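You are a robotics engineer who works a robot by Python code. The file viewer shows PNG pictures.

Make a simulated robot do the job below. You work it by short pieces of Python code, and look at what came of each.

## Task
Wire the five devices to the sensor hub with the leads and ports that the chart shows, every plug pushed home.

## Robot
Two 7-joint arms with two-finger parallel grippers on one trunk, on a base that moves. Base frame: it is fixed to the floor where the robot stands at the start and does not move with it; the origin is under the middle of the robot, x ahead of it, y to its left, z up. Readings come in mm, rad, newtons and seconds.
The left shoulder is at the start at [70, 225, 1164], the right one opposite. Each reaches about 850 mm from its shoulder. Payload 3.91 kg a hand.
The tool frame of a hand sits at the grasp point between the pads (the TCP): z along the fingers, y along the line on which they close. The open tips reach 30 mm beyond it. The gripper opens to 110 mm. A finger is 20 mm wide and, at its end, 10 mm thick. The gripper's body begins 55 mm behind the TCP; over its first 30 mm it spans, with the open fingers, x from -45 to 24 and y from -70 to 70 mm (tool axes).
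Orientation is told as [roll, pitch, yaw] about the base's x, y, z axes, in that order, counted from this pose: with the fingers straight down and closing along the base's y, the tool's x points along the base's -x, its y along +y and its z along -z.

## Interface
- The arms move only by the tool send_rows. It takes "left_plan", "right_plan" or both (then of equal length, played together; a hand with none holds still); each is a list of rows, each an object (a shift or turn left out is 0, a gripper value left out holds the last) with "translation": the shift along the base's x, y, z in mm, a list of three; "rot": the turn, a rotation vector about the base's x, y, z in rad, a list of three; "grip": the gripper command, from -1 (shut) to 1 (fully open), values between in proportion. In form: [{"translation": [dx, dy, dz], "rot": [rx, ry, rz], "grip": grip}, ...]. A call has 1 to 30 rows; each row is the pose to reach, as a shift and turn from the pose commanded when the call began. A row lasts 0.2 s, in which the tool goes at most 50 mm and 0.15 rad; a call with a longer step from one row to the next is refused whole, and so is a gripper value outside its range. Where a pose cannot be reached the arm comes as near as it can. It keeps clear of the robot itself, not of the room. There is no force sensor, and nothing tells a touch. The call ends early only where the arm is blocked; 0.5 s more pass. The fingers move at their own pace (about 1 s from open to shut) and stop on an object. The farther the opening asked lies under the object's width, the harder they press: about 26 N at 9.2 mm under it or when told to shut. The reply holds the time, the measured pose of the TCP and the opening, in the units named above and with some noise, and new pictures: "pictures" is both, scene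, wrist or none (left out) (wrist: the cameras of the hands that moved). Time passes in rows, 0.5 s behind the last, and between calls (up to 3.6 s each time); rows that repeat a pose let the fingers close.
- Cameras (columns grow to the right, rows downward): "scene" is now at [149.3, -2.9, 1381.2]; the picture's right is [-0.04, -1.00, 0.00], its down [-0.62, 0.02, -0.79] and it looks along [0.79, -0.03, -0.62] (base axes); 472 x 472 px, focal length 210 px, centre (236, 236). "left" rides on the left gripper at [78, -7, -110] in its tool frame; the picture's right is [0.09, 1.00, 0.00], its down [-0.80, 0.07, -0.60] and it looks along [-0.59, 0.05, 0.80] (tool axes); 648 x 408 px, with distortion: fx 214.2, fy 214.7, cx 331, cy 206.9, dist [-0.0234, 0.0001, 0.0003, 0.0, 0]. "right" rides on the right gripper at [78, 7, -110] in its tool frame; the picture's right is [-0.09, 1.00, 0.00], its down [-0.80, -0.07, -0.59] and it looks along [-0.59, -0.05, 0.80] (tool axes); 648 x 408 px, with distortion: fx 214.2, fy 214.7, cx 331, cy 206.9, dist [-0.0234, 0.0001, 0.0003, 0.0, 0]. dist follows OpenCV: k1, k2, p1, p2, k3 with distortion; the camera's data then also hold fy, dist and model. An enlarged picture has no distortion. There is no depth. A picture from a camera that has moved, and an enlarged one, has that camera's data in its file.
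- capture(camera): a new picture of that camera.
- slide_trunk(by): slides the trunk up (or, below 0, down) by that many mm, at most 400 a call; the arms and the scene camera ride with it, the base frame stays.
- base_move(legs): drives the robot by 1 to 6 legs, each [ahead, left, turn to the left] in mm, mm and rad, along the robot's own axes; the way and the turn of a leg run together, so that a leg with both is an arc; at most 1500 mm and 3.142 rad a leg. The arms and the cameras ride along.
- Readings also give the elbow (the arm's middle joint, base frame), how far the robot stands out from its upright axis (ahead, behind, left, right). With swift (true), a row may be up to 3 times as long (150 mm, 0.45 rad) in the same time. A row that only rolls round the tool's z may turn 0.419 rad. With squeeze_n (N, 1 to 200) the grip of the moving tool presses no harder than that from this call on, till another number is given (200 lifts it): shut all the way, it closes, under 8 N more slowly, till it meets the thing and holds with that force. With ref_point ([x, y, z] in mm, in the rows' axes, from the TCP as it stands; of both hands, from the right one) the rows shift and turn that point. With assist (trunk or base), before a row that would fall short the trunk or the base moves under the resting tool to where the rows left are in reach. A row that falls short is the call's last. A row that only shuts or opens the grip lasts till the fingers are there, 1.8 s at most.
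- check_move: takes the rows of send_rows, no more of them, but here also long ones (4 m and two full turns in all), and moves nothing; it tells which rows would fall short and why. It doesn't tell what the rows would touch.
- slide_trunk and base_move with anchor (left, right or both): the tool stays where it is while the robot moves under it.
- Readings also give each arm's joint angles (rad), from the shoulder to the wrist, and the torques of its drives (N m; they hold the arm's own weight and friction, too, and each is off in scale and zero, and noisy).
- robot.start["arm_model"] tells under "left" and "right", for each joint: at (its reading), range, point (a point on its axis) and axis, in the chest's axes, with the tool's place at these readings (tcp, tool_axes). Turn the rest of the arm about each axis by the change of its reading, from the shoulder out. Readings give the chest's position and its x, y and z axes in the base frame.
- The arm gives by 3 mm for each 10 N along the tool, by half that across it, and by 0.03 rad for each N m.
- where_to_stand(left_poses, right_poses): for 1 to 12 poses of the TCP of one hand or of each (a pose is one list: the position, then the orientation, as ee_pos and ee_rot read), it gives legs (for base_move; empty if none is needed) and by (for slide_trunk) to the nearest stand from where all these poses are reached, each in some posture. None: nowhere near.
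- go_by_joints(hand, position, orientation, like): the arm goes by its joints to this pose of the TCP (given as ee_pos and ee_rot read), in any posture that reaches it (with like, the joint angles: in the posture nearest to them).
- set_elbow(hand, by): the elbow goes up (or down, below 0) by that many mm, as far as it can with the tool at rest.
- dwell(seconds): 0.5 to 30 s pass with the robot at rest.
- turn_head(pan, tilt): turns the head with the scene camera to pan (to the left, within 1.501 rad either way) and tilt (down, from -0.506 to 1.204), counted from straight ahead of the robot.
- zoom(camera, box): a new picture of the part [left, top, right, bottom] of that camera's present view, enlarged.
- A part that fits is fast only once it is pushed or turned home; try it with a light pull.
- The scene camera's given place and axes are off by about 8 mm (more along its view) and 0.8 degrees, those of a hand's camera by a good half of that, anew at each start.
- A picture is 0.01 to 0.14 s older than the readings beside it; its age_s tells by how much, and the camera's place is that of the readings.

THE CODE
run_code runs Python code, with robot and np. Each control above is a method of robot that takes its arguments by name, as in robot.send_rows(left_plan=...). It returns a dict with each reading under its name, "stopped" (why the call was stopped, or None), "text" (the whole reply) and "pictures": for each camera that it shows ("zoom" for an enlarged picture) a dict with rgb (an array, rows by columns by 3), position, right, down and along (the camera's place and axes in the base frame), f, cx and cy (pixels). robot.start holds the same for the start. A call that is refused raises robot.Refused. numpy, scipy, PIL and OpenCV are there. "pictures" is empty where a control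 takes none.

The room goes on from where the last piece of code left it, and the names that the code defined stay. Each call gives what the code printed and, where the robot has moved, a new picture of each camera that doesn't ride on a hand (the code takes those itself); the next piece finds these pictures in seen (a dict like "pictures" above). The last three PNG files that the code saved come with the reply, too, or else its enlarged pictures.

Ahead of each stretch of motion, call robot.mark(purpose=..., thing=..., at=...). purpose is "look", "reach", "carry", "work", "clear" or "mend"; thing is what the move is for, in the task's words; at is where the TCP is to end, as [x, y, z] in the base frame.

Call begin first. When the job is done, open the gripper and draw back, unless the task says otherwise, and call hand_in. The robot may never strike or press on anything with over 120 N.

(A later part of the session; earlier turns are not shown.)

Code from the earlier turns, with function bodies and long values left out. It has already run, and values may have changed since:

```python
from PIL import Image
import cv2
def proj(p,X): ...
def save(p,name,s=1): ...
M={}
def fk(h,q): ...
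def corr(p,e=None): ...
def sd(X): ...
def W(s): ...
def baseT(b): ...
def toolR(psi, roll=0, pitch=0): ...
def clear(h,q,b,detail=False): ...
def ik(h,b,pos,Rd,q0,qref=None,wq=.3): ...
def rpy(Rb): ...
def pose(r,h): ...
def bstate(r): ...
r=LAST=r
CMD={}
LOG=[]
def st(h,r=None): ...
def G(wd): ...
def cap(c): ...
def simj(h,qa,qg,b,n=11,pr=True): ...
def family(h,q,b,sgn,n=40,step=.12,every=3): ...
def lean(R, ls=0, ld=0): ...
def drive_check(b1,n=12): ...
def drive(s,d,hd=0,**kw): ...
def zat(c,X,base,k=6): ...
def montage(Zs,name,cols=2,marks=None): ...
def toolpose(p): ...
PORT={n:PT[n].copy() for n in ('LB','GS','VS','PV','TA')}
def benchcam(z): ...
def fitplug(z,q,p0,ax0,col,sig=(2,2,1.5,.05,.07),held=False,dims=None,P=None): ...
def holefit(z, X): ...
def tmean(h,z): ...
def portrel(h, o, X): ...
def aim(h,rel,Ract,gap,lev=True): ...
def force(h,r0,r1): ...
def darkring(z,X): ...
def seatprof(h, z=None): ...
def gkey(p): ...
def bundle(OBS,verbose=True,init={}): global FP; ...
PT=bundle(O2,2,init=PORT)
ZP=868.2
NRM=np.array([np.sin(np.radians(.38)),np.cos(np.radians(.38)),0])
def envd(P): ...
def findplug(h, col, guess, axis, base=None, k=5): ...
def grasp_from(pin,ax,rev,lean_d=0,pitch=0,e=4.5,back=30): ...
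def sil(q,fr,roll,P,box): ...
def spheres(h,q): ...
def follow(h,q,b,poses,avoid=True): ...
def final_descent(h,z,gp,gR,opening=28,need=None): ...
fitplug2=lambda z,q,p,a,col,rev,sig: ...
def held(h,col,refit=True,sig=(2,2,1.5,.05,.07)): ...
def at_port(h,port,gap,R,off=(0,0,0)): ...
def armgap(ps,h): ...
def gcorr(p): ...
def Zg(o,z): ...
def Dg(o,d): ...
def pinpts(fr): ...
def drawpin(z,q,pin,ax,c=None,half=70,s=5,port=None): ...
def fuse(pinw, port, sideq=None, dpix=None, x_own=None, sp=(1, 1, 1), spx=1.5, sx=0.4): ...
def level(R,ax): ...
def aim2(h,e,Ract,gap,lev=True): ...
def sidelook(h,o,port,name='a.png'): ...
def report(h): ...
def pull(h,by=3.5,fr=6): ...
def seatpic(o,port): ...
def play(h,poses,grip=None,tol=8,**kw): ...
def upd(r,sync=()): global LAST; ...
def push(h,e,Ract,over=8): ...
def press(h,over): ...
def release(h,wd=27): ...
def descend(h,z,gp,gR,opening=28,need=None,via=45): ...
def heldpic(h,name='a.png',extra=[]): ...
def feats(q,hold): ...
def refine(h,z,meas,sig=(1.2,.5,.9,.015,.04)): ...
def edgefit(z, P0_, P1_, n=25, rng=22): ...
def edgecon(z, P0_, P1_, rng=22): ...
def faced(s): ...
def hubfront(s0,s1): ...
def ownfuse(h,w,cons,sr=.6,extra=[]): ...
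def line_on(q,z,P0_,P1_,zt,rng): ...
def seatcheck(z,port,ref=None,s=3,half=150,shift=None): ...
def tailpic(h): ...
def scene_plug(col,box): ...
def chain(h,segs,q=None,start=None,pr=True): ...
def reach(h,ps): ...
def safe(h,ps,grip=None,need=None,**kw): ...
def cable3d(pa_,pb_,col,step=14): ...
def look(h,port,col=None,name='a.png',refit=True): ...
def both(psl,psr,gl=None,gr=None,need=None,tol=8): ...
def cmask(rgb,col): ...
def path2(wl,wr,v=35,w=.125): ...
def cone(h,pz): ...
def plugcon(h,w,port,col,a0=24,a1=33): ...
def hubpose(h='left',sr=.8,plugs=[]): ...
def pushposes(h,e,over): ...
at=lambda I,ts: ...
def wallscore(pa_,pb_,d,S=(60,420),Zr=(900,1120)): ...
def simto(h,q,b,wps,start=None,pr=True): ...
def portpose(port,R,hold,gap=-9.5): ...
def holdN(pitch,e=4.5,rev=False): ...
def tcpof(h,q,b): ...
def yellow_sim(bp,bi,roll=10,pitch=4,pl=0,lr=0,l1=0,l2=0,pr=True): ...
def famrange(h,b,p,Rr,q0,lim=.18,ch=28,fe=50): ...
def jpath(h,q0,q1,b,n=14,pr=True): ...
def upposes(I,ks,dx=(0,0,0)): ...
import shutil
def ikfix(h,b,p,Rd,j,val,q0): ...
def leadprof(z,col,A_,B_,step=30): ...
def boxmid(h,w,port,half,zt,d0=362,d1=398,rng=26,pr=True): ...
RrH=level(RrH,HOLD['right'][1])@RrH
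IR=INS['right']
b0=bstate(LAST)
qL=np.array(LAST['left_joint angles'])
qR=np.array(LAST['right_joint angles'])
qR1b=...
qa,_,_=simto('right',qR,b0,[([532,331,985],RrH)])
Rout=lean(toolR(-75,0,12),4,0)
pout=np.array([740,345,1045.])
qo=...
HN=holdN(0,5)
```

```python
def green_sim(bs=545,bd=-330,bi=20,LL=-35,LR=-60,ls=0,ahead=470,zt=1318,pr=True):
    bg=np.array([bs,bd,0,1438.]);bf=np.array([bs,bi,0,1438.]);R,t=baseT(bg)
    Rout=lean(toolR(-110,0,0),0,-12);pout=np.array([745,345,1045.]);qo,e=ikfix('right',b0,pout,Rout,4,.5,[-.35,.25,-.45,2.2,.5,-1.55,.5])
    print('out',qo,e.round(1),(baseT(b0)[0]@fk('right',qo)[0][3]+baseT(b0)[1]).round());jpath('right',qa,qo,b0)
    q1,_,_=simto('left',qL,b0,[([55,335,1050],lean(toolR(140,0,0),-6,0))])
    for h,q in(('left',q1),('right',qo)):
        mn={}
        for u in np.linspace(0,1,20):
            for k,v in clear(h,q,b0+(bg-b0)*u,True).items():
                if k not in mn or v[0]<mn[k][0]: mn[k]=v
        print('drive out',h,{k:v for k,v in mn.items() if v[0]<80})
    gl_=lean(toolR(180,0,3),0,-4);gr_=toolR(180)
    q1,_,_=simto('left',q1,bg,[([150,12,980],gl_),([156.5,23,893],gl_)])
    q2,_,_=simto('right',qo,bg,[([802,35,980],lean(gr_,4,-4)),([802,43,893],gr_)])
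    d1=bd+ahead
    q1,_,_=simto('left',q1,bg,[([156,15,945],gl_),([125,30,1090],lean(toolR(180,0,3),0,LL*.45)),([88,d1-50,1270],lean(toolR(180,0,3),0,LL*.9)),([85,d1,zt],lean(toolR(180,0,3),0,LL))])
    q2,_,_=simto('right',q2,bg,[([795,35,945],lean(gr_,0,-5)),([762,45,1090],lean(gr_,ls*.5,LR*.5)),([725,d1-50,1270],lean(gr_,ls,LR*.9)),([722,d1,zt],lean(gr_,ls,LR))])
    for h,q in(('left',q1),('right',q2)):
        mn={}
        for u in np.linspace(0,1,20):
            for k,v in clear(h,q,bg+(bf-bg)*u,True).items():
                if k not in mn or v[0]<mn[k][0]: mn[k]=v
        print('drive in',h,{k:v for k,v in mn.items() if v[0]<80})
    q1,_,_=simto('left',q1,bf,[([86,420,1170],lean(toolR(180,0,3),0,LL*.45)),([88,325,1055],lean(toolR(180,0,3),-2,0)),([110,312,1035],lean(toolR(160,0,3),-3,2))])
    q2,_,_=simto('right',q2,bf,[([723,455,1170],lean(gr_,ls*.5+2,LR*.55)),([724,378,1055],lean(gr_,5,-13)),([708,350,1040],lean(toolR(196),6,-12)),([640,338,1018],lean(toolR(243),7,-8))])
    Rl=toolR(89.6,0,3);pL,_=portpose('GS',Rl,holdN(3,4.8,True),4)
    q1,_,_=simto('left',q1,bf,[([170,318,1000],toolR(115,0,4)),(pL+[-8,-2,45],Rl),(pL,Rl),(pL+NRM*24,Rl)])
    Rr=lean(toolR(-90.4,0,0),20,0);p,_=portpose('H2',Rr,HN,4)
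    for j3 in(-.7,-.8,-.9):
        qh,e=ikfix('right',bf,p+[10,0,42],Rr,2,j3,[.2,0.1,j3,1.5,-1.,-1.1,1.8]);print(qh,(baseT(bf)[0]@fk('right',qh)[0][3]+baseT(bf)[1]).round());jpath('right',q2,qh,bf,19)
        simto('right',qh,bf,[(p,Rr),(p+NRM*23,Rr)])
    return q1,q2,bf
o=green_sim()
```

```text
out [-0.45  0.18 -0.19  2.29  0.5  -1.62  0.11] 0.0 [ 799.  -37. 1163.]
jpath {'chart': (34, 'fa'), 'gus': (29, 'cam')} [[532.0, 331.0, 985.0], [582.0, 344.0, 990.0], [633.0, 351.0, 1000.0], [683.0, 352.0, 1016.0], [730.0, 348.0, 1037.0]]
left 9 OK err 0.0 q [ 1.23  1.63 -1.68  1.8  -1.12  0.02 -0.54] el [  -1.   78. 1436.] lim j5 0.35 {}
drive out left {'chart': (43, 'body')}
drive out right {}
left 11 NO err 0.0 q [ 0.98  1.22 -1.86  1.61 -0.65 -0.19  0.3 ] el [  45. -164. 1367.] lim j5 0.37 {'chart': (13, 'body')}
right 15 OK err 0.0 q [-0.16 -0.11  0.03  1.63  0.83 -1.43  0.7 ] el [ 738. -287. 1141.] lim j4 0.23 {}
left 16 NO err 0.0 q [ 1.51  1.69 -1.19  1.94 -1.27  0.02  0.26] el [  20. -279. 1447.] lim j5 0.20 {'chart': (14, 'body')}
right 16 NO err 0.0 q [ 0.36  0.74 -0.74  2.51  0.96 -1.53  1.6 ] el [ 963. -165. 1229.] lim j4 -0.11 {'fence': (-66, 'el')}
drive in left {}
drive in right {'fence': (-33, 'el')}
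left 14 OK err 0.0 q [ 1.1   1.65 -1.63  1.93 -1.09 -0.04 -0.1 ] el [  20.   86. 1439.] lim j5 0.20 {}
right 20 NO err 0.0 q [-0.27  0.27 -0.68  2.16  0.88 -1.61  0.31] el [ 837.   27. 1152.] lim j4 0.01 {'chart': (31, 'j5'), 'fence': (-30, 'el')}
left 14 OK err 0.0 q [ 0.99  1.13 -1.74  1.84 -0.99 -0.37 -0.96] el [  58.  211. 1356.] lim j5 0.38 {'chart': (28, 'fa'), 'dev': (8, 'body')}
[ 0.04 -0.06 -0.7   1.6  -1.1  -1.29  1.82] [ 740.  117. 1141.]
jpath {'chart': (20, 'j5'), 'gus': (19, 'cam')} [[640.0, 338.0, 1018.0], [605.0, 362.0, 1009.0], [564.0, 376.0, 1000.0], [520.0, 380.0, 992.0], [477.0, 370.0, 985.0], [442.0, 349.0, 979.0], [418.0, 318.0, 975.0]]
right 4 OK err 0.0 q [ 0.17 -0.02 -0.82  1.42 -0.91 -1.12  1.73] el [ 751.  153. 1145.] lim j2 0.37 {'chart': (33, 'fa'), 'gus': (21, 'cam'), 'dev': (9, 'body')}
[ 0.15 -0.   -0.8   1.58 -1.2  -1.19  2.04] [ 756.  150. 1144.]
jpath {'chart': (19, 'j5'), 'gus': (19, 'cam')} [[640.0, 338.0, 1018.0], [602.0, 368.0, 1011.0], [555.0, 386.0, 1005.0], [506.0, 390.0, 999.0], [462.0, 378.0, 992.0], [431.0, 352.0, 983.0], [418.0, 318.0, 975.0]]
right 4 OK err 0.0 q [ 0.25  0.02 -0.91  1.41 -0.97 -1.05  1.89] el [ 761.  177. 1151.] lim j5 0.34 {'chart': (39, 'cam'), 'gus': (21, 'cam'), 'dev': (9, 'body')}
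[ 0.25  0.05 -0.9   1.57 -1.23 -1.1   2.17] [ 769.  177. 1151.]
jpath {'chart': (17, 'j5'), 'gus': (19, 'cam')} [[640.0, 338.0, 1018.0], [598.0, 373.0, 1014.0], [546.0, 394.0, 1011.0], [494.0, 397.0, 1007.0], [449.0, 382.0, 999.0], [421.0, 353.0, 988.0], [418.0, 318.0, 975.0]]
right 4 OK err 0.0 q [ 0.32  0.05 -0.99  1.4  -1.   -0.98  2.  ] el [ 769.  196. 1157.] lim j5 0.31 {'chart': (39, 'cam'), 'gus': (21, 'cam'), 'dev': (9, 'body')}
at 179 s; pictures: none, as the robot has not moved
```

```python
def green_sim(bs=550,bd=-370,bi=0,LL=-35,LR=-50,ls=0,ahead=560,zt=1315,tail=True):
    print('-----',bs,bd,bi,LL,LR,ls,ahead)
    bg=np.array([bs,bd,0,1438.]);bf=np.array([bs,bi,0,1438.]);R,t=baseT(bg)
    Rout=lean(toolR(-110,0,0),0,-12);pout=np.array([745,345,1045.]);qo,e=ikfix('right',b0,pout,Rout,4,.5,[-.35,.25,-.45,2.2,.5,-1.55,.5])
    q1,_,_=simto('left',qL,b0,[([45,335,1050],lean(toolR(140,0,0),-6,0))],pr=False)
    gl_=lean(toolR(180,0,3),0,-4);gr_=toolR(180)
    q1,_,_=simto('left',q1,bg,[([150,8,980],gl_),([156.5,19,893],gl_)])
    q2,_,_=simto('right',qo,bg,[([802,35,980],lean(gr_,4,-4)),([802,43,893],gr_)])
    d1=bd+ahead
    q1,_,_=simto('left',q1,bg,[([156,13,945],gl_),([125,45,1090],lean(toolR(180,0,3),0,LL*.55)),([88,d1-55,1260],lean(toolR(180,0,3),0,LL*.9)),([85,d1,zt],lean(toolR(180,0,3),0,LL))])
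    q2,_,_=simto('right',q2,bg,[([795,40,945],lean(gr_,0,-5)),([762,75,1090],lean(gr_,ls*.5,LR*.55)),([725,d1-35,1260],lean(gr_,ls,LR*.9)),([722,d1,zt],lean(gr_,ls,LR))])
    for h,q in(('left',q1),('right',q2)):
        mn={}
        for u in np.linspace(0,1,20):
            for k,v in clear(h,q,bg+(bf-bg)*u,True).items():
                if k not in mn or v[0]<mn[k][0]: mn[k]=v
        print('drive in',h,{k:v for k,v in mn.items() if v[0]<80})
    q1,_,_=simto('left',q1,bf,[([86,450,1170],lean(toolR(180,0,3),0,LL*.45)),([88,325,1055],lean(toolR(180,0,3),-2,0)),([110,312,1035],lean(toolR(160,0,3),-3,2))])
    q2,_,_=simto('right',q2,bf,[([723,470,1170],lean(gr_,ls*.5+2,LR*.55)),([724,378,1055],lean(gr_,5,-13)),([708,350,1040],lean(toolR(196),6,-12)),([640,338,1018],lean(toolR(243),7,-8))])
    if tail:
        Rl=toolR(89.6,0,3);pL,_=portpose('GS',Rl,holdN(3,4.8,True),4)
        q1,_,_=simto('left',q1,bf,[([170,320,1000],toolR(115,0,5)),(pL+[-8,-2,45],Rl),(pL,Rl),(pL+NRM*24,Rl)])
        Rr=lean(toolR(-90.4,0,0),20,0);p,_=portpose('H2',Rr,HN,4)
        for j3 in(-.7,-.8):
            qh,e=ikfix('right',bf,p+[10,0,42],Rr,2,j3,[.2,0.1,j3,1.5,-1.,-1.1,1.8]);print(qh,(baseT(bf)[0]@fk('right',qh)[0][3]+baseT(bf)[1]).round());jpath('right',q2,qh,bf,19)
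            simto('right',qh,bf,[(p,Rr),(p+NRM*23,Rr)])
    return q1,q2,bf
o=green_sim();o=green_sim(ls=10,LR=-45,tail=False);o=green_sim(bi=15,ahead=550,ls=8,LR=-50,bs=555)
```

```text
----- 550 -370 0 -35 -50 0 560
left 11 NO err 0.0 q [ 0.99  1.15 -1.81  1.49 -0.7  -0.14  0.29] el [  60. -185. 1358.] lim j5 0.36 {'chart': (17, 'body')}
right 15 OK err 0.0 q [-0.03 -0.1   0.02  1.51  0.81 -1.44  0.75] el [ 746. -289. 1139.] lim j4 0.24 {}
left 16 OK err 0.0 q [ 1.6   1.4  -1.29  1.6  -1.27 -0.05  0.17] el [  33. -231. 1446.] lim j5 0.20 {'chart': (18, 'body')}
right 16 OK err 0.0 q [ 0.52  0.34 -0.53  2.12  0.92 -1.69  1.27] el [ 865. -144. 1198.] lim j4 0.30 {'fence': (45, 'el')}
drive in left {'wall': (52, 'body')}
drive in right {'fence': (61, 'el'), 'wall': (73, 'body')}
left 15 OK err 0.0 q [ 1.2   1.59 -1.7   1.86 -1.12 -0.02 -0.11] el [  25.   80. 1432.] lim j5 0.19 {}
right 20 OK err 0.0 q [-0.26  0.2  -0.59  2.12  0.67 -1.62  0.42] el [ 823.    9. 1148.] lim j6 0.20 {'chart': (37, 'cam'), 'fence': (46, 'el')}
left 14 OK err 0.0 q [ 1.08  1.09 -1.82  1.78 -0.98 -0.32 -0.96] el [  68.  205. 1361.] lim j5 0.35 {'chart': (27, 'fa'), 'dev': (8, 'body')}
[ 0.12 -0.08 -0.7   1.53 -1.14 -1.26  1.87] [ 740.  121. 1144.]
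jpath {'chart': (25, 'j5'), 'gus': (19, 'cam')} [[640.0, 338.0, 1018.0], [603.0, 361.0, 1009.0], [560.0, 375.0, 1000.0], [516.0, 378.0, 993.0], [474.0, 368.0, 986.0], [439.0, 347.0, 980.0], [418.0, 318.0, 975.0]]
right 4 OK err 0.0 q [ 0.23 -0.04 -0.81  1.34 -0.93 -1.09  1.76] el [ 748.  153. 1151.] lim j2 0.35 {'chart': (33, 'fa'), 'gus': (21, 'cam'), 'dev': (9, 'body')}
[ 0.22 -0.02 -0.8   1.51 -1.21 -1.16  2.05] [ 755.  149. 1149.]
jpath {'chart': (23, 'j5'), 'gus': (19, 'cam')} [[640.0, 338.0, 1018.0], [599.0, 367.0, 1012.0], [551.0, 384.0, 1006.0], [502.0, 387.0, 1000.0], [459.0, 375.0, 993.0], [429.0, 350.0, 985.0], [418.0, 318.0, 975.0]]
right 4 OK err 0.0 q [ 0.31 -0.01 -0.9   1.33 -0.98 -1.02  1.89] el [ 757.  173. 1157.] lim j5 0.33 {'chart': (39, 'cam'), 'gus': (21, 'cam'), 'dev': (9, 'body')}
----- 550 -370 0 -35 -45 10 560
left 11 NO err 0.0 q [ 0.99  1.15 -1.81  1.49 -0.7  -0.14  0.29] el [  60. -185. 1358.] lim j5 0.36 {'chart': (17, 'body')}
right 15 OK err 0.0 q [-0.03 -0.1   0.02  1.51  0.81 -1.44  0.75] el [ 746. -289. 1139.] lim j4 0.24 {}
left 16 OK err 0.0 q [ 1.6   1.4  -1.29  1.6  -1.27 -0.05  0.17] el [  33. -231. 1446.] lim j5 0.20 {'chart': (18, 'body')}
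right 16 OK err 0.0 q [ 0.47  0.11 -0.3   2.09  0.86 -1.77  1.11] el [ 801. -148. 1181.] lim j6 0.23 {}
drive in left {'wall': (52, 'body')}
drive in right {'wall': (65, 'body')}
left 15 OK err 0.0 q [ 1.2   1.59 -1.7   1.86 -1.12 -0.02 -0.11] el [  25.   80. 1432.] lim j5 0.19 {}
right 20 OK err 0.0 q [-0.3   0.17 -0.53  2.13  0.5  -1.61  0.53] el [ 816.   -2. 1149.] lim j6 0.17 {'chart': (37, 'cam')}
----- 555 -370 15 -35 -50 8 550
left 11 NO err 0.0 q [ 0.99  1.15 -1.81  1.48 -0.7  -0.13  0.28] el [  64. -186. 1358.] lim j5 0.36 {'chart': (17, 'body')}
right 15 OK err 0.0 q [-0.03 -0.1   0.    1.51  0.81 -1.44  0.76] el [ 751. -290. 1139.] lim j4 0.24 {}
left 16 OK err 0.0 q [ 1.59  1.44 -1.28  1.62 -1.27 -0.04  0.16] el [  36. -242. 1445.] lim j5 0.20 {'chart': (18, 'body')}
right 16 OK err 0.0 q [ 0.41  0.16 -0.37  2.16  0.91 -1.67  1.12] el [ 820. -163. 1174.] lim j4 0.27 {}
drive in left {'wall': (47, 'body')}
drive in right {'wall': (67, 'body')}
left 15 OK err 0.0 q [ 1.18  1.64 -1.7   1.89 -1.1  -0.02 -0.13] el [  30.   82. 1437.] lim j5 0.19 {}
right 20 OK err 0.0 q [-0.3   0.23 -0.61  2.15  0.61 -1.6   0.51] el [ 836.   13. 1152.] lim j6 0.22 {'chart': (37, 'cam')}
left 14 OK err 0.0 q [ 1.06  1.13 -1.82  1.82 -0.96 -0.34 -0.97] el [  67.  208. 1364.] lim j5 0.37 {'chart': (28, 'fa'), 'dev': (8, 'body')}
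[ 0.04 -0.09 -0.7   1.57 -1.04 -1.31  1.75] [ 741.  113. 1142.]
jpath {'chart': (27, 'fa'), 'gus': (14, 'cam')} [[640.0, 338.0, 1018.0], [604.0, 356.0, 1007.0], [563.0, 367.0, 997.0], [521.0, 368.0, 989.0], [480.0, 360.0, 983.0], [444.0, 343.0, 978.0], [418.0, 318.0, 975.0]]
right 4 OK err 0.0 q [ 0.17 -0.05 -0.81  1.38 -0.87 -1.14  1.68] el [ 750.  149. 1146.] lim j2 0.34 {'chart': (31, 'fa'), 'gus': (21, 'cam'), 'dev': (9, 'body')}
[ 0.17 -0.03 -0.8   1.54 -1.17 -1.2   2.  ] [ 757.  148. 1146.]
jpath {'chart': (28, 'j5'), 'gus': (19, 'cam')} [[640.0, 338.0, 1018.0], [599.0, 362.0, 1010.0], [552.0, 377.0, 1003.0], [506.0, 378.0, 996.0], [464.0, 368.0, 990.0], [433.0, 346.0, 983.0], [418.0, 318.0, 975.0]]
right 4 OK err 0.0 q [ 0.27 -0.01 -0.91  1.37 -0.95 -1.05  1.87] el [ 762.  176. 1153.] lim j5 0.37 {'chart': (39, 'cam'), 'gus': (21, 'cam'), 'dev': (9, 'body')}
at 179 s; pictures: none, as the robot has not moved
```

```python
psr=upposes(IR,(0,0,0,0,8,26,48,63))
robot.mark(purpose='clear',thing='yellow plug in HUB 5',at=[float(x) for x in W([745,338,1055])])
safe('right',psr,grip=[None]+[G(26)]*7,need=dict(dev=-2));st('right')
def fingergap(h,T,opening=26,plug=None):
    mn=(999,)
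    for p,R in T:
        pts=np.array([p+R@[x,y*(opening/2+k),z] for x in(-10,10) for y in(-1,1) for k in(0,10) for z in(30,10)])
        v=envd(pts)['dev']
        if plug is not None: v=np.r_[v,envd(np.array([p+R@(plug[0]+a*plug[1]) for a in(2,-7.3,-18)]))['dev']-[2,7.7,7.7]]
        if v.min()<mn[0]: mn=(round(v.min(),1),p.round())
    return mn
b=bstate(LAST);qa=np.array(LAST['right_joint angles']);Rout=lean(toolR(-120,0,0),2,-15);pout=np.array([745,338,1055.])
qo,e=ikfix('right',b,pout,Rout,4,.55,[-.35,.25,-.45,2.2,.5,-1.55,.5]);print(qo,e,(baseT(b)[0]@fk('right',qo)[0][3]+baseT(b)[1]).round());mn,T=jpath('right',qa,qo,b,25);print(fingergap('right',T))
r_=cap('right');montage([r_,zat('right',PORT['H5']-15*NRM,r_,5),zat('right',PORT['H3']-15*NRM,r_,4),zat('right',PORT['H6']-15*NRM,r_,4)],'a.png')
```

```text
gate right 8 OK {'chart': (31, 'cam'), 'gus': (18, 'cam'), 'dev': (22, 'body')} qend [-0.29 -0.17 -0.29  1.92 -0.81 -1.67  1.04] limit j2 0.24
 dq [-0.03  0.07 -0.08  0.04  0.26  0.03 -0.18]
right tcp [536.4 329.7 995. ] psi/lean s/lean d [-90.2  10.   -1. ] w 25.7 q [-0.31 -0.1  -0.37  1.97 -0.55 -1.64  0.85] el [ 712.    2. 1150.] b [ 524.7     5.69   -0.   1438.3 ] {'chart': (26, 'cam'), 'gus': (34, 'cam')}
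[-0.51  0.1  -0.16  2.35  0.55 -1.56  0.16] 2.9207873150035626e-13 [ 778.  -55. 1168.]
jpath {'chart': (26, 'cam'), 'gus': (34, 'cam')} [[539.0, 325.0, 997.0], [562.0, 332.0, 1000.0], [587.0, 338.0, 1004.0], [613.0, 342.0, 1010.0], [640.0, 345.0, 1017.0], [666.0, 346.0, 1024.0], [693.0, 345.0, 1034.0], [719.0, 342.0, 1044.0], [745.0, 338.0, 1055.0]]
(np.float64(11.6), array([ 596.,  339., 1006.]))
at 182 s; pictures: scene, a.png
```

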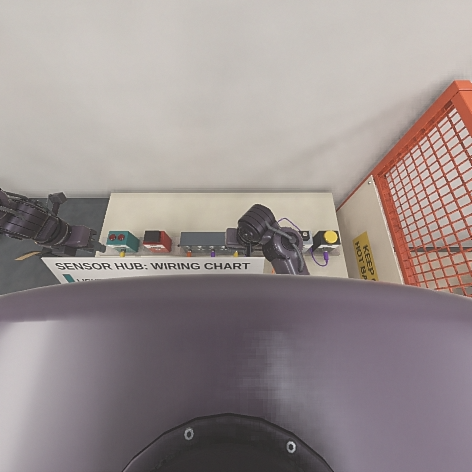

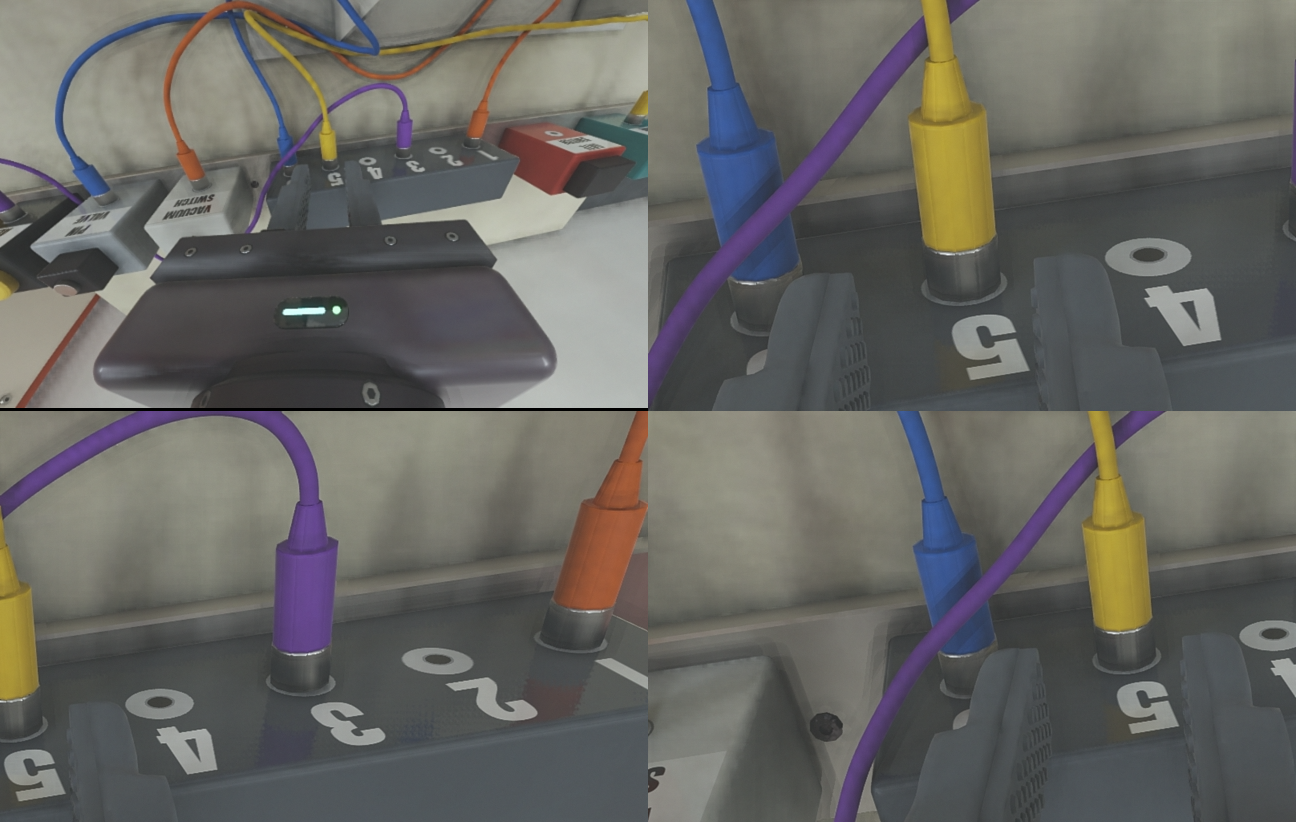

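```python
r=robot.go_by_joints(hand='right',position=[float(x) for x in W(pout)],orientation=[float(x) for x in rpy(Rout)],like=[float(x) for x in qo]);upd(r);CMD['right']=(pout,Rout);st('right')
robot.mark(purpose='reach',thing='green lead (both plugs)',at=[float(x) for x in W([156,19,893])])
psl,psr=path2([([45,335,1050],lean(toolR(150,0,0),-5,0))],[([765,345,1050],lean(toolR(-160,0,0),5,-14))])
both(psl,psr);st('left');st('right');drive_check([552,-370,0,bstate(LAST)[3]],25)
```

```text
right tcp [ 744.   338.3 1054.6] psi/lean s/lean d [-120.8    2.2  -14.9] w 25.7 q [-0.53  0.07 -0.14  2.36  0.55 -1.55  0.12] el [ 766.  -58. 1170.] b [ 524.7     5.69   -0.   1440.7 ] {}
gate left 11 OK {'chart': (52, 'j6')} qend [ 1.22  1.63 -1.68  1.78 -1.11  0.02 -0.39] limit j5 0.35
gate right 11 OK {} qend [-0.44 -0.01 -0.07  2.29  0.79 -1.62  0.5 ] limit j4 0.17
left off 1.7 dq [-0.05  0.03  0.05  0.04  0.01 -0.01  0.01]
right off 0.2 dq [-0.02 -0.01  0.01  0.02 -0.02 -0.   -0.  ]
left tcp [  45.4  333.3 1050. ] psi/lean s/lean d [149.9  -4.9  -0.1] w 27.4 q [ 1.17  1.66 -1.63  1.82 -1.1   0.01 -0.37] el [  -2.   77. 1441.] b [ 524.7     5.69   -0.   1440.7 ] {}
right tcp [ 764.9  344.9 1050. ] psi/lean s/lean d [-160.     4.8  -14. ] w 25.7 q [-0.45 -0.02 -0.06  2.31  0.77 -1.62  0.49] el [ 740.  -35. 1161.] b [ 524.7     5.69   -0.   1440.7 ] {}
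left {'chart': (49, 'body'), 'gus': (124, 'body'), 'dev': (145, 'body'), 'bench': (244, 'body'), 'fence': (541, 'sh'), 'wall': (239, 'cam')}
right {'chart': (98, 'cam'), 'gus': (177, 'cam'), 'dev': (120, 'body'), 'bench': (232, 'body'), 'fence': (122, 'j6'), 'wall': (242, 'body')}
at 187 s; pictures: scene
```

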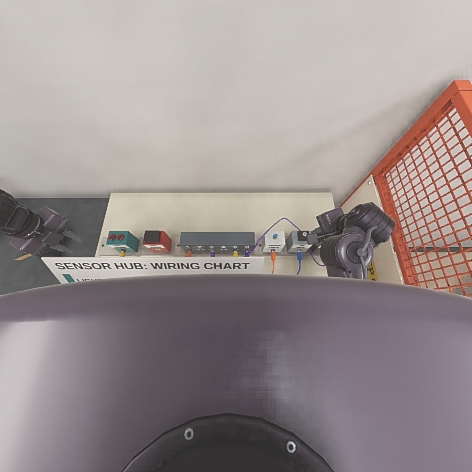

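```python
vis=[]
for r in LOG:
    if 'robot x, y, heading' in r:
        bb=bstate(r)[:3].round(2)
        if not vis or np.abs(bb-vis[-1]).max()>8: vis.append(bb)
print(np.array(vis))
l=cap('left');r_=cap('right');Image.fromarray(np.vstack([l['rgb'],r_['rgb']])).resize((972,1224),Image.LANCZOS).save('b.png')
p=robot.start['pictures']['scene'];im=p['rgb'].copy()
for a in np.linspace(0,6.28,40):
    X=W([552+265*np.cos(a),-370+265*np.sin(a),0]);u,v=proj(p,X)
    if (X-p['position'])@p['along']>0: cv2.circle(im,(int(u),int(v)),1,(255,0,255),-1)
save(im,'a.png',2)
```

```text
[[ 461.3  -538.29   -0.01]
 [ 524.63    5.62   -0.  ]]
at 187 s; pictures: b.png, a.png
```

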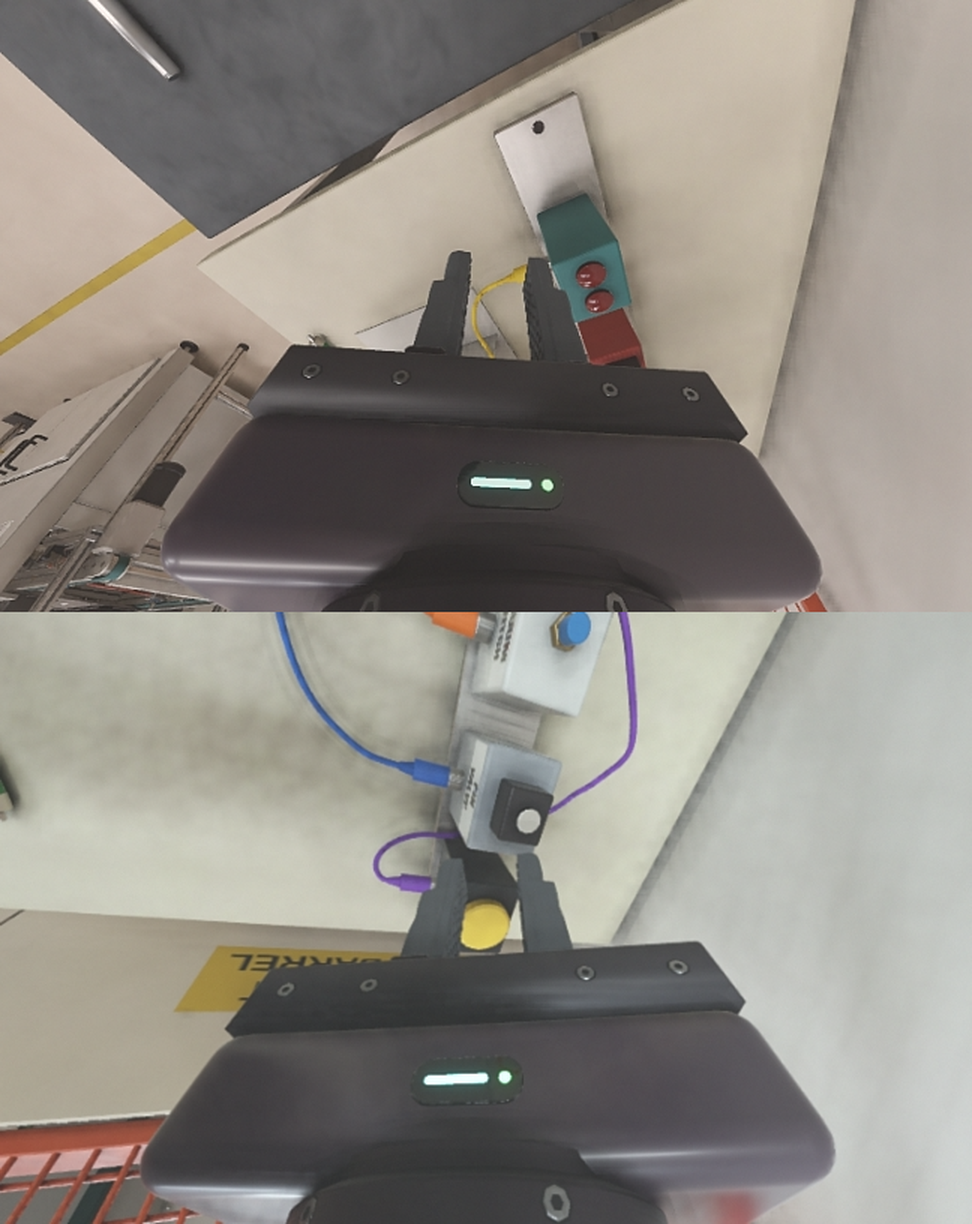

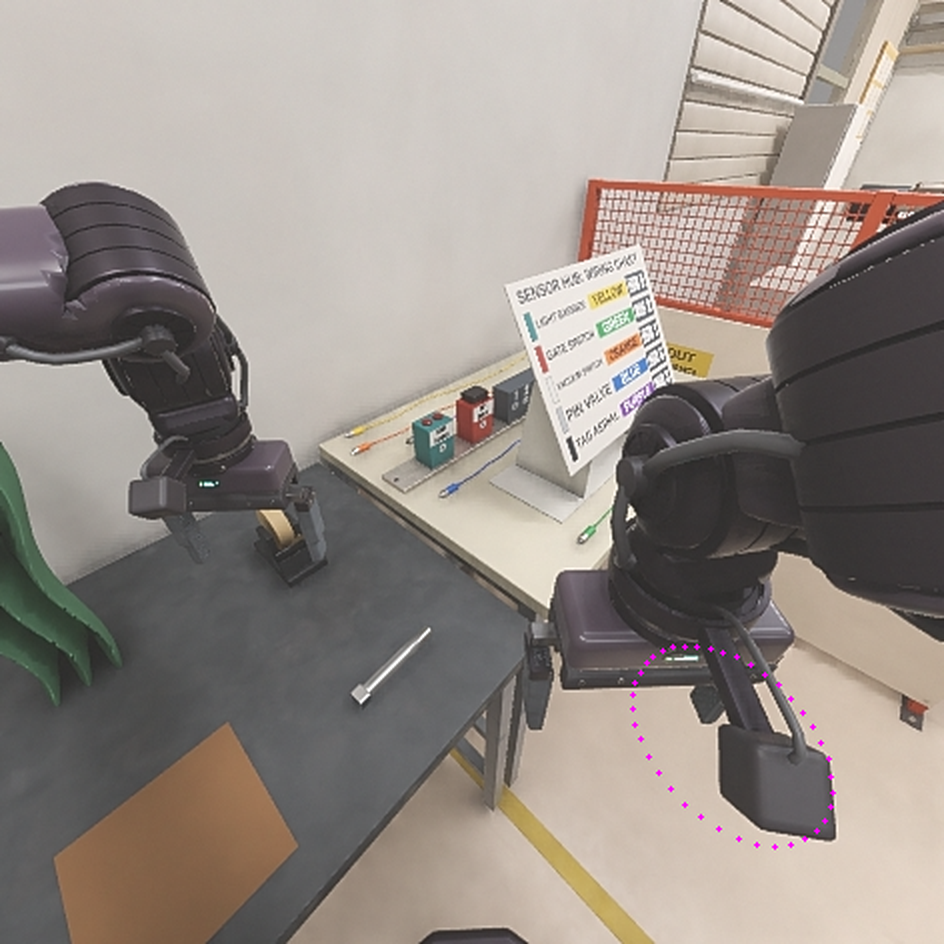

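```python
r=drive(552,-370,0);st('left');st('right')
s=cap('scene');save(s,'a.png',2)
def box_at(X,p,half=15):
    u,v=proj(corr(p),W(X));return [u-half,v-half,u+half,v+half]
cL,aL,zL_=scene_plug('green',box_at([158,41,ZP],s));cR,aR,zR_=scene_plug('green',box_at([802,43,ZP],s));print(cL,aL,cR,aR)
l=cap('left');r_=cap('right');montage([zL_,zR_,l,r_],'b.png')
```

```text
base [ 546.18 -367.55   -0.   1437.8 ]
left tcp [  70.1  -45.3 1049.7] psi/lean s/lean d [150.   -4.9  -0.1] w 27.4 q [ 1.17  1.66 -1.63  1.82 -1.1   0.01 -0.38] el [  25. -303. 1440.] b [ 546.18 -367.55   -0.   1437.8 ] {}
right tcp [ 788.5  -32.  1049.4] psi/lean s/lean d [-159.7    4.8  -14. ] w 25.7 q [-0.45 -0.02 -0.06  2.31  0.77 -1.62  0.49] el [ 765. -410. 1156.] b [ 546.18 -367.55   -0.   1437.8 ] {}
[160.1   38.39 868.2 ] [ 1.   -0.01  0.  ] [797.62  38.74 868.2 ] [1.   0.01 0.  ]
at 190 s; pictures: scene, a.png, b.png
```

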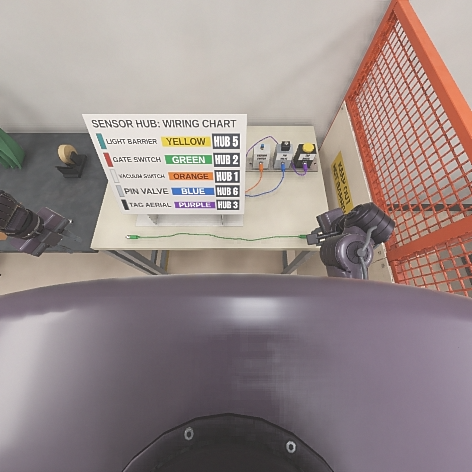

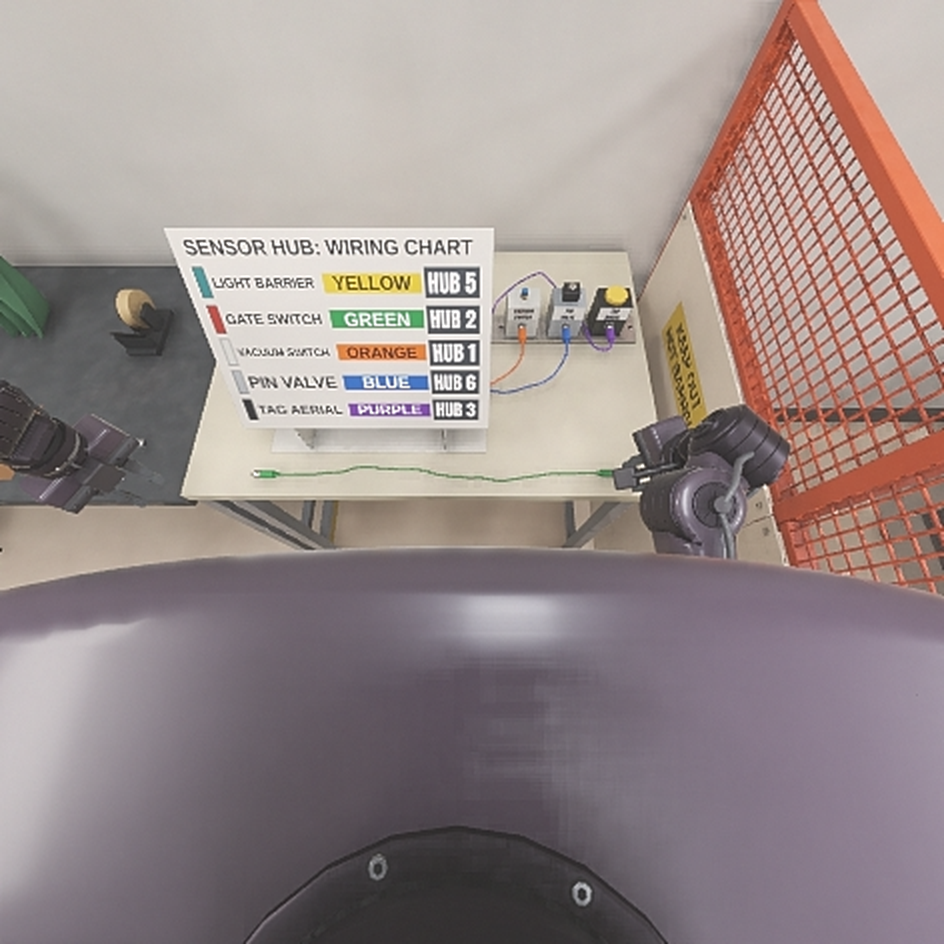

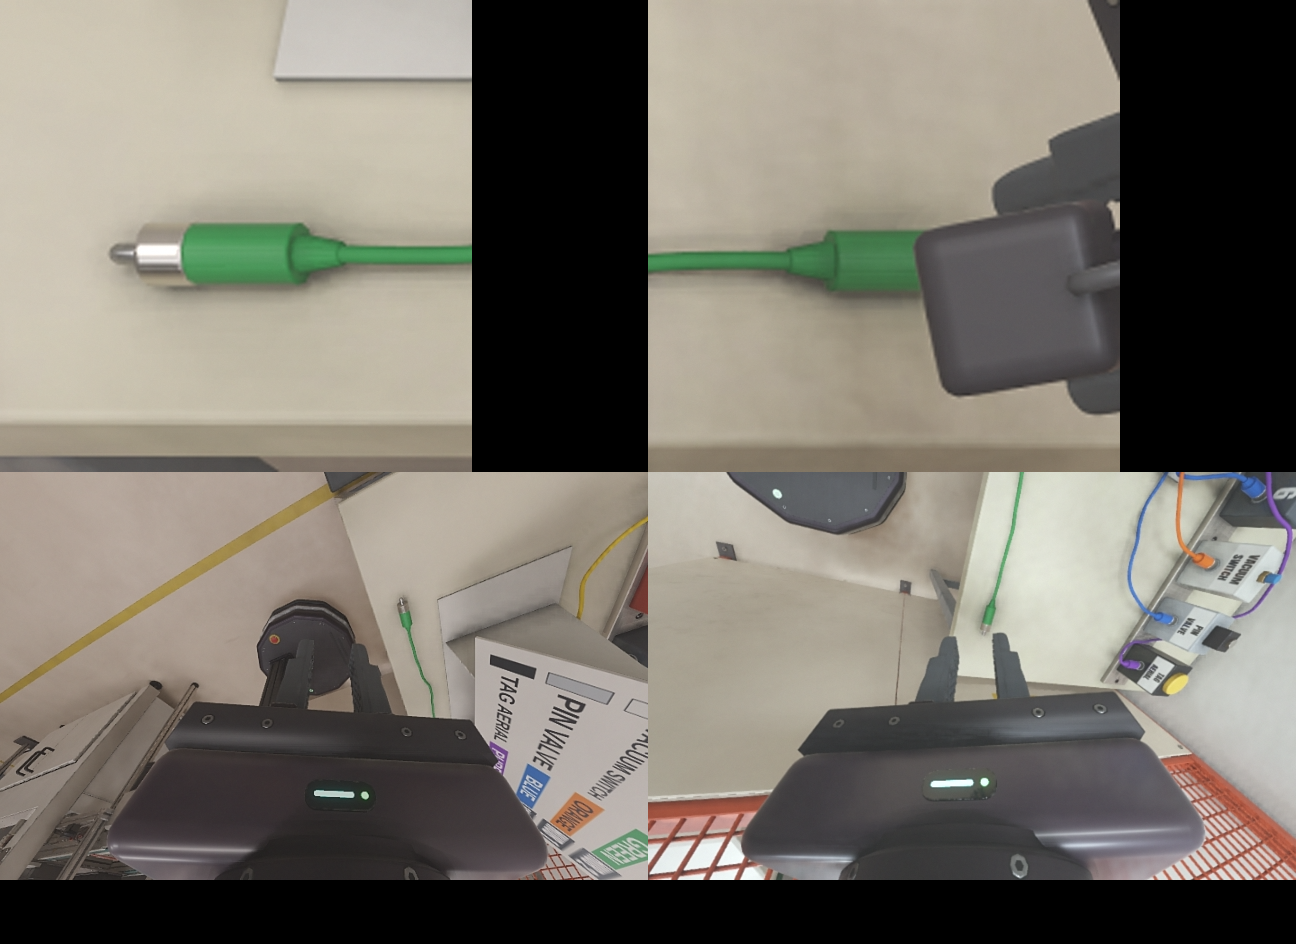

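```python
pinL,axL=findplug('left','green',[129,40,ZP],[-1,0.01,0],l);shutil.copy('a.png','b.png')
pinR,axR=findplug('right','green',[831,41,ZP],[1,0,0],r_)
zc=zat('left',[156,87,964],l,3);zs=zat('scene',[156,87,964],s,6);zt1=zat('scene',[154,235,1226],s,6);zt2=zat('scene',[577,235,1226],s,6)
pkc=montage([zc,zs,zt1,zt2],'c.png',marks=[[154,87,964],[154,235,1226],[577,235,1226]])
o_,c_,s_=holefit(zat('right',PORT['H6']-30*NRM,r_,4),PORT['H6']) if False else (0,0,0)
```

```text
plug [129.57  41.2  868.25] [-1.  0. -0.] az 179.8 cost 9
plug [833.11  40.19 868.26] [ 1. -0. -0.] az -0.1 cost 2
at 190 s; pictures: b.png, a.png, c.png
```

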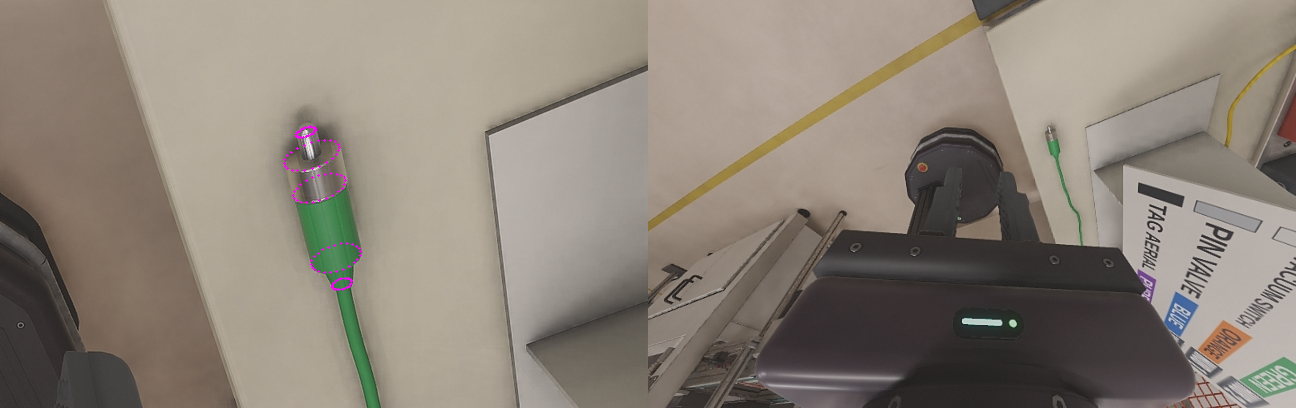

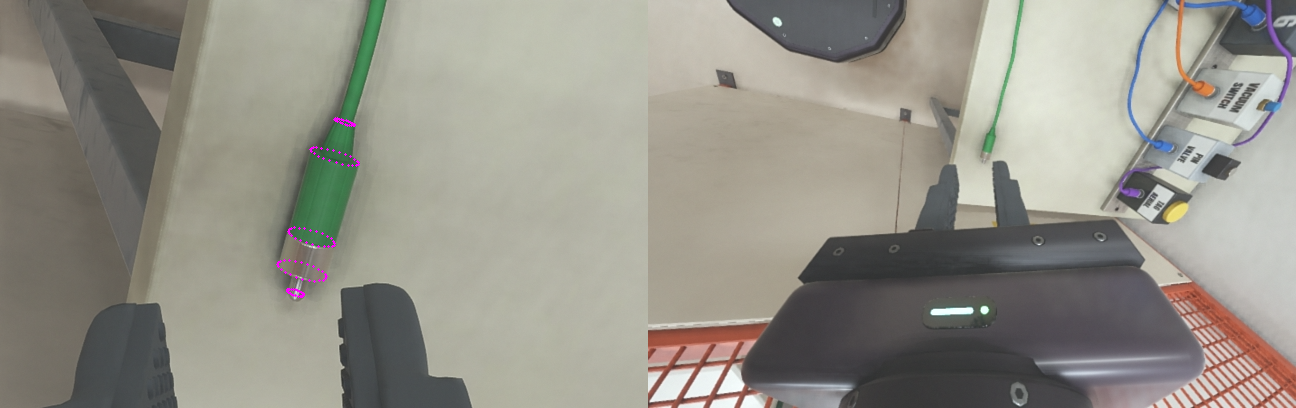

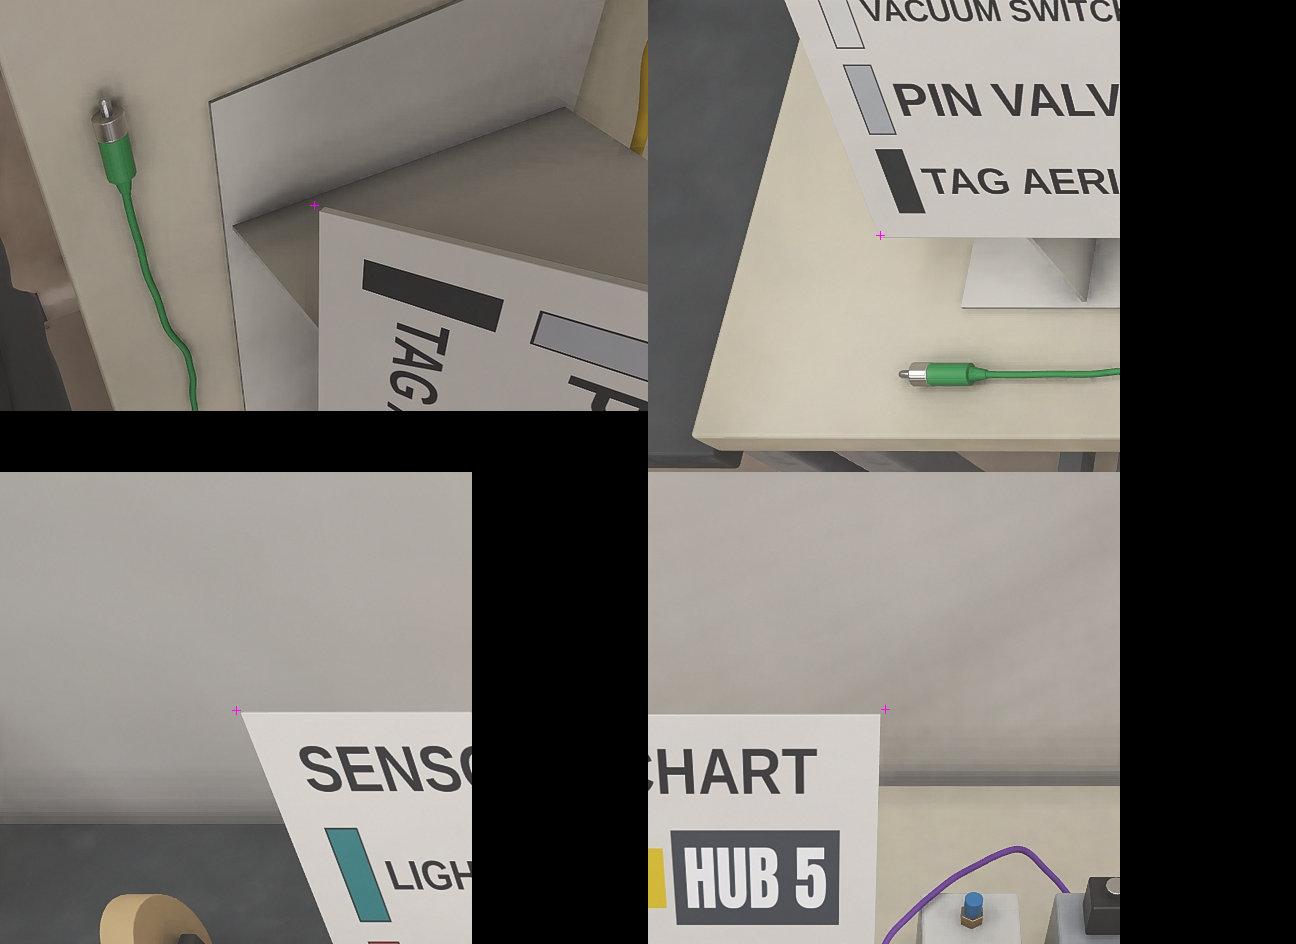

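```python
gRl=lean(toolR(179.8,0,3),0,-2);gpl=np.array([159.8,22,ZP])-gRl[:,2]*25.3
gRr=toolR(179.9);gpr=np.array([803.1,40.2,ZP])-gRr[:,2]*25.2
for h,z in(('left',l),('right',r_)):
    t=(toolpose(z)[0]+pose(LAST,h)[0])/2;CMD[h]=(t,CMD[h][1])
psl,psr=path2([(gpl+[-14,-12,85],lean(toolR(175,0,3),0,-3)),(gpl+[-2,-2,42],gRl),(gpl+[-1,-1,22],gRl)],[(gpr+[-1,-10,85],lean(toolR(183),2,-4)),(gpr+[0,0,42],gRr),(gpr+[0,0,22],gRr)],v=30)
n=len(psl);r=both(psl,psr,G(60),G(28),need=dict(chart=12));st('left');st('right')
l=cap('left');r_=cap('right')
zs=[zat('left',[152,42,872],l,4),zat('right',[805,40,872],r_,4)]
montage(zs+[l,r_],'a.png')
for h,z in(('left',l),('right',r_)): print(h,toolpose(z)[0],pose(LAST,h)[0],CMD[h][0])
oL=fitplug(zs[0],benchcam(zs[0]),pinL,axL,'green',sig=(3,3,.3,.1,.004));print(oL[0],oL[1],oL[3])
oR=fitplug(zs[1],benchcam(zs[1]),pinR,axR,'green',sig=(3,3,.3,.1,.004));print(oR[0],oR[1],oR[3])
```

```text
gate left 9 OK {'chart': (17, 'body')} qend [ 1.    1.18 -1.74  1.54 -0.81 -0.15  0.3 ] limit j5 0.37
gate right 9 OK {} qend [-0.06 -0.03 -0.04  1.6   0.8  -1.53  0.81] limit j4 0.24
left off 2.0 dq [-0.03  0.01  0.04  0.01 -0.   -0.01 -0.01]
right off 1.5 dq [-0.01 -0.   -0.    0.01  0.    0.    0.  ]
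left tcp [157.   21.6 914.2] psi/lean s/lean d [179.8  -2.9  -1.9] w 60.2 q [ 0.96  1.19 -1.7   1.55 -0.82 -0.16  0.29] el [  51. -192. 1364.] b [ 546.25 -367.63   -0.   1438.7 ] {'chart': (20, 'body')}
right tcp [803.4  41.7 915.7] psi/lean s/lean d [179.8   0.1   0.1] w 27.6 q [-0.07 -0.03 -0.04  1.61  0.8  -1.52  0.81] el [ 763. -300. 1136.] b [ 546.25 -367.63   -0.   1438.7 ] {}
left [154.98  22.17 914.29] [157.01  21.56 914.2 ] [157.48  20.12 915.45]
right [802.77  41.08 916.34] [803.41  41.66 915.7 ] [803.1  40.2 915.4]
[127.48  42.1  868.31] [-1.    0.   -0.01] 7.733954994703365
[832.46  40.34 868.72] [ 1. -0.  0.] 15.67323007924937
at 193 s; pictures: scene, a.png
```

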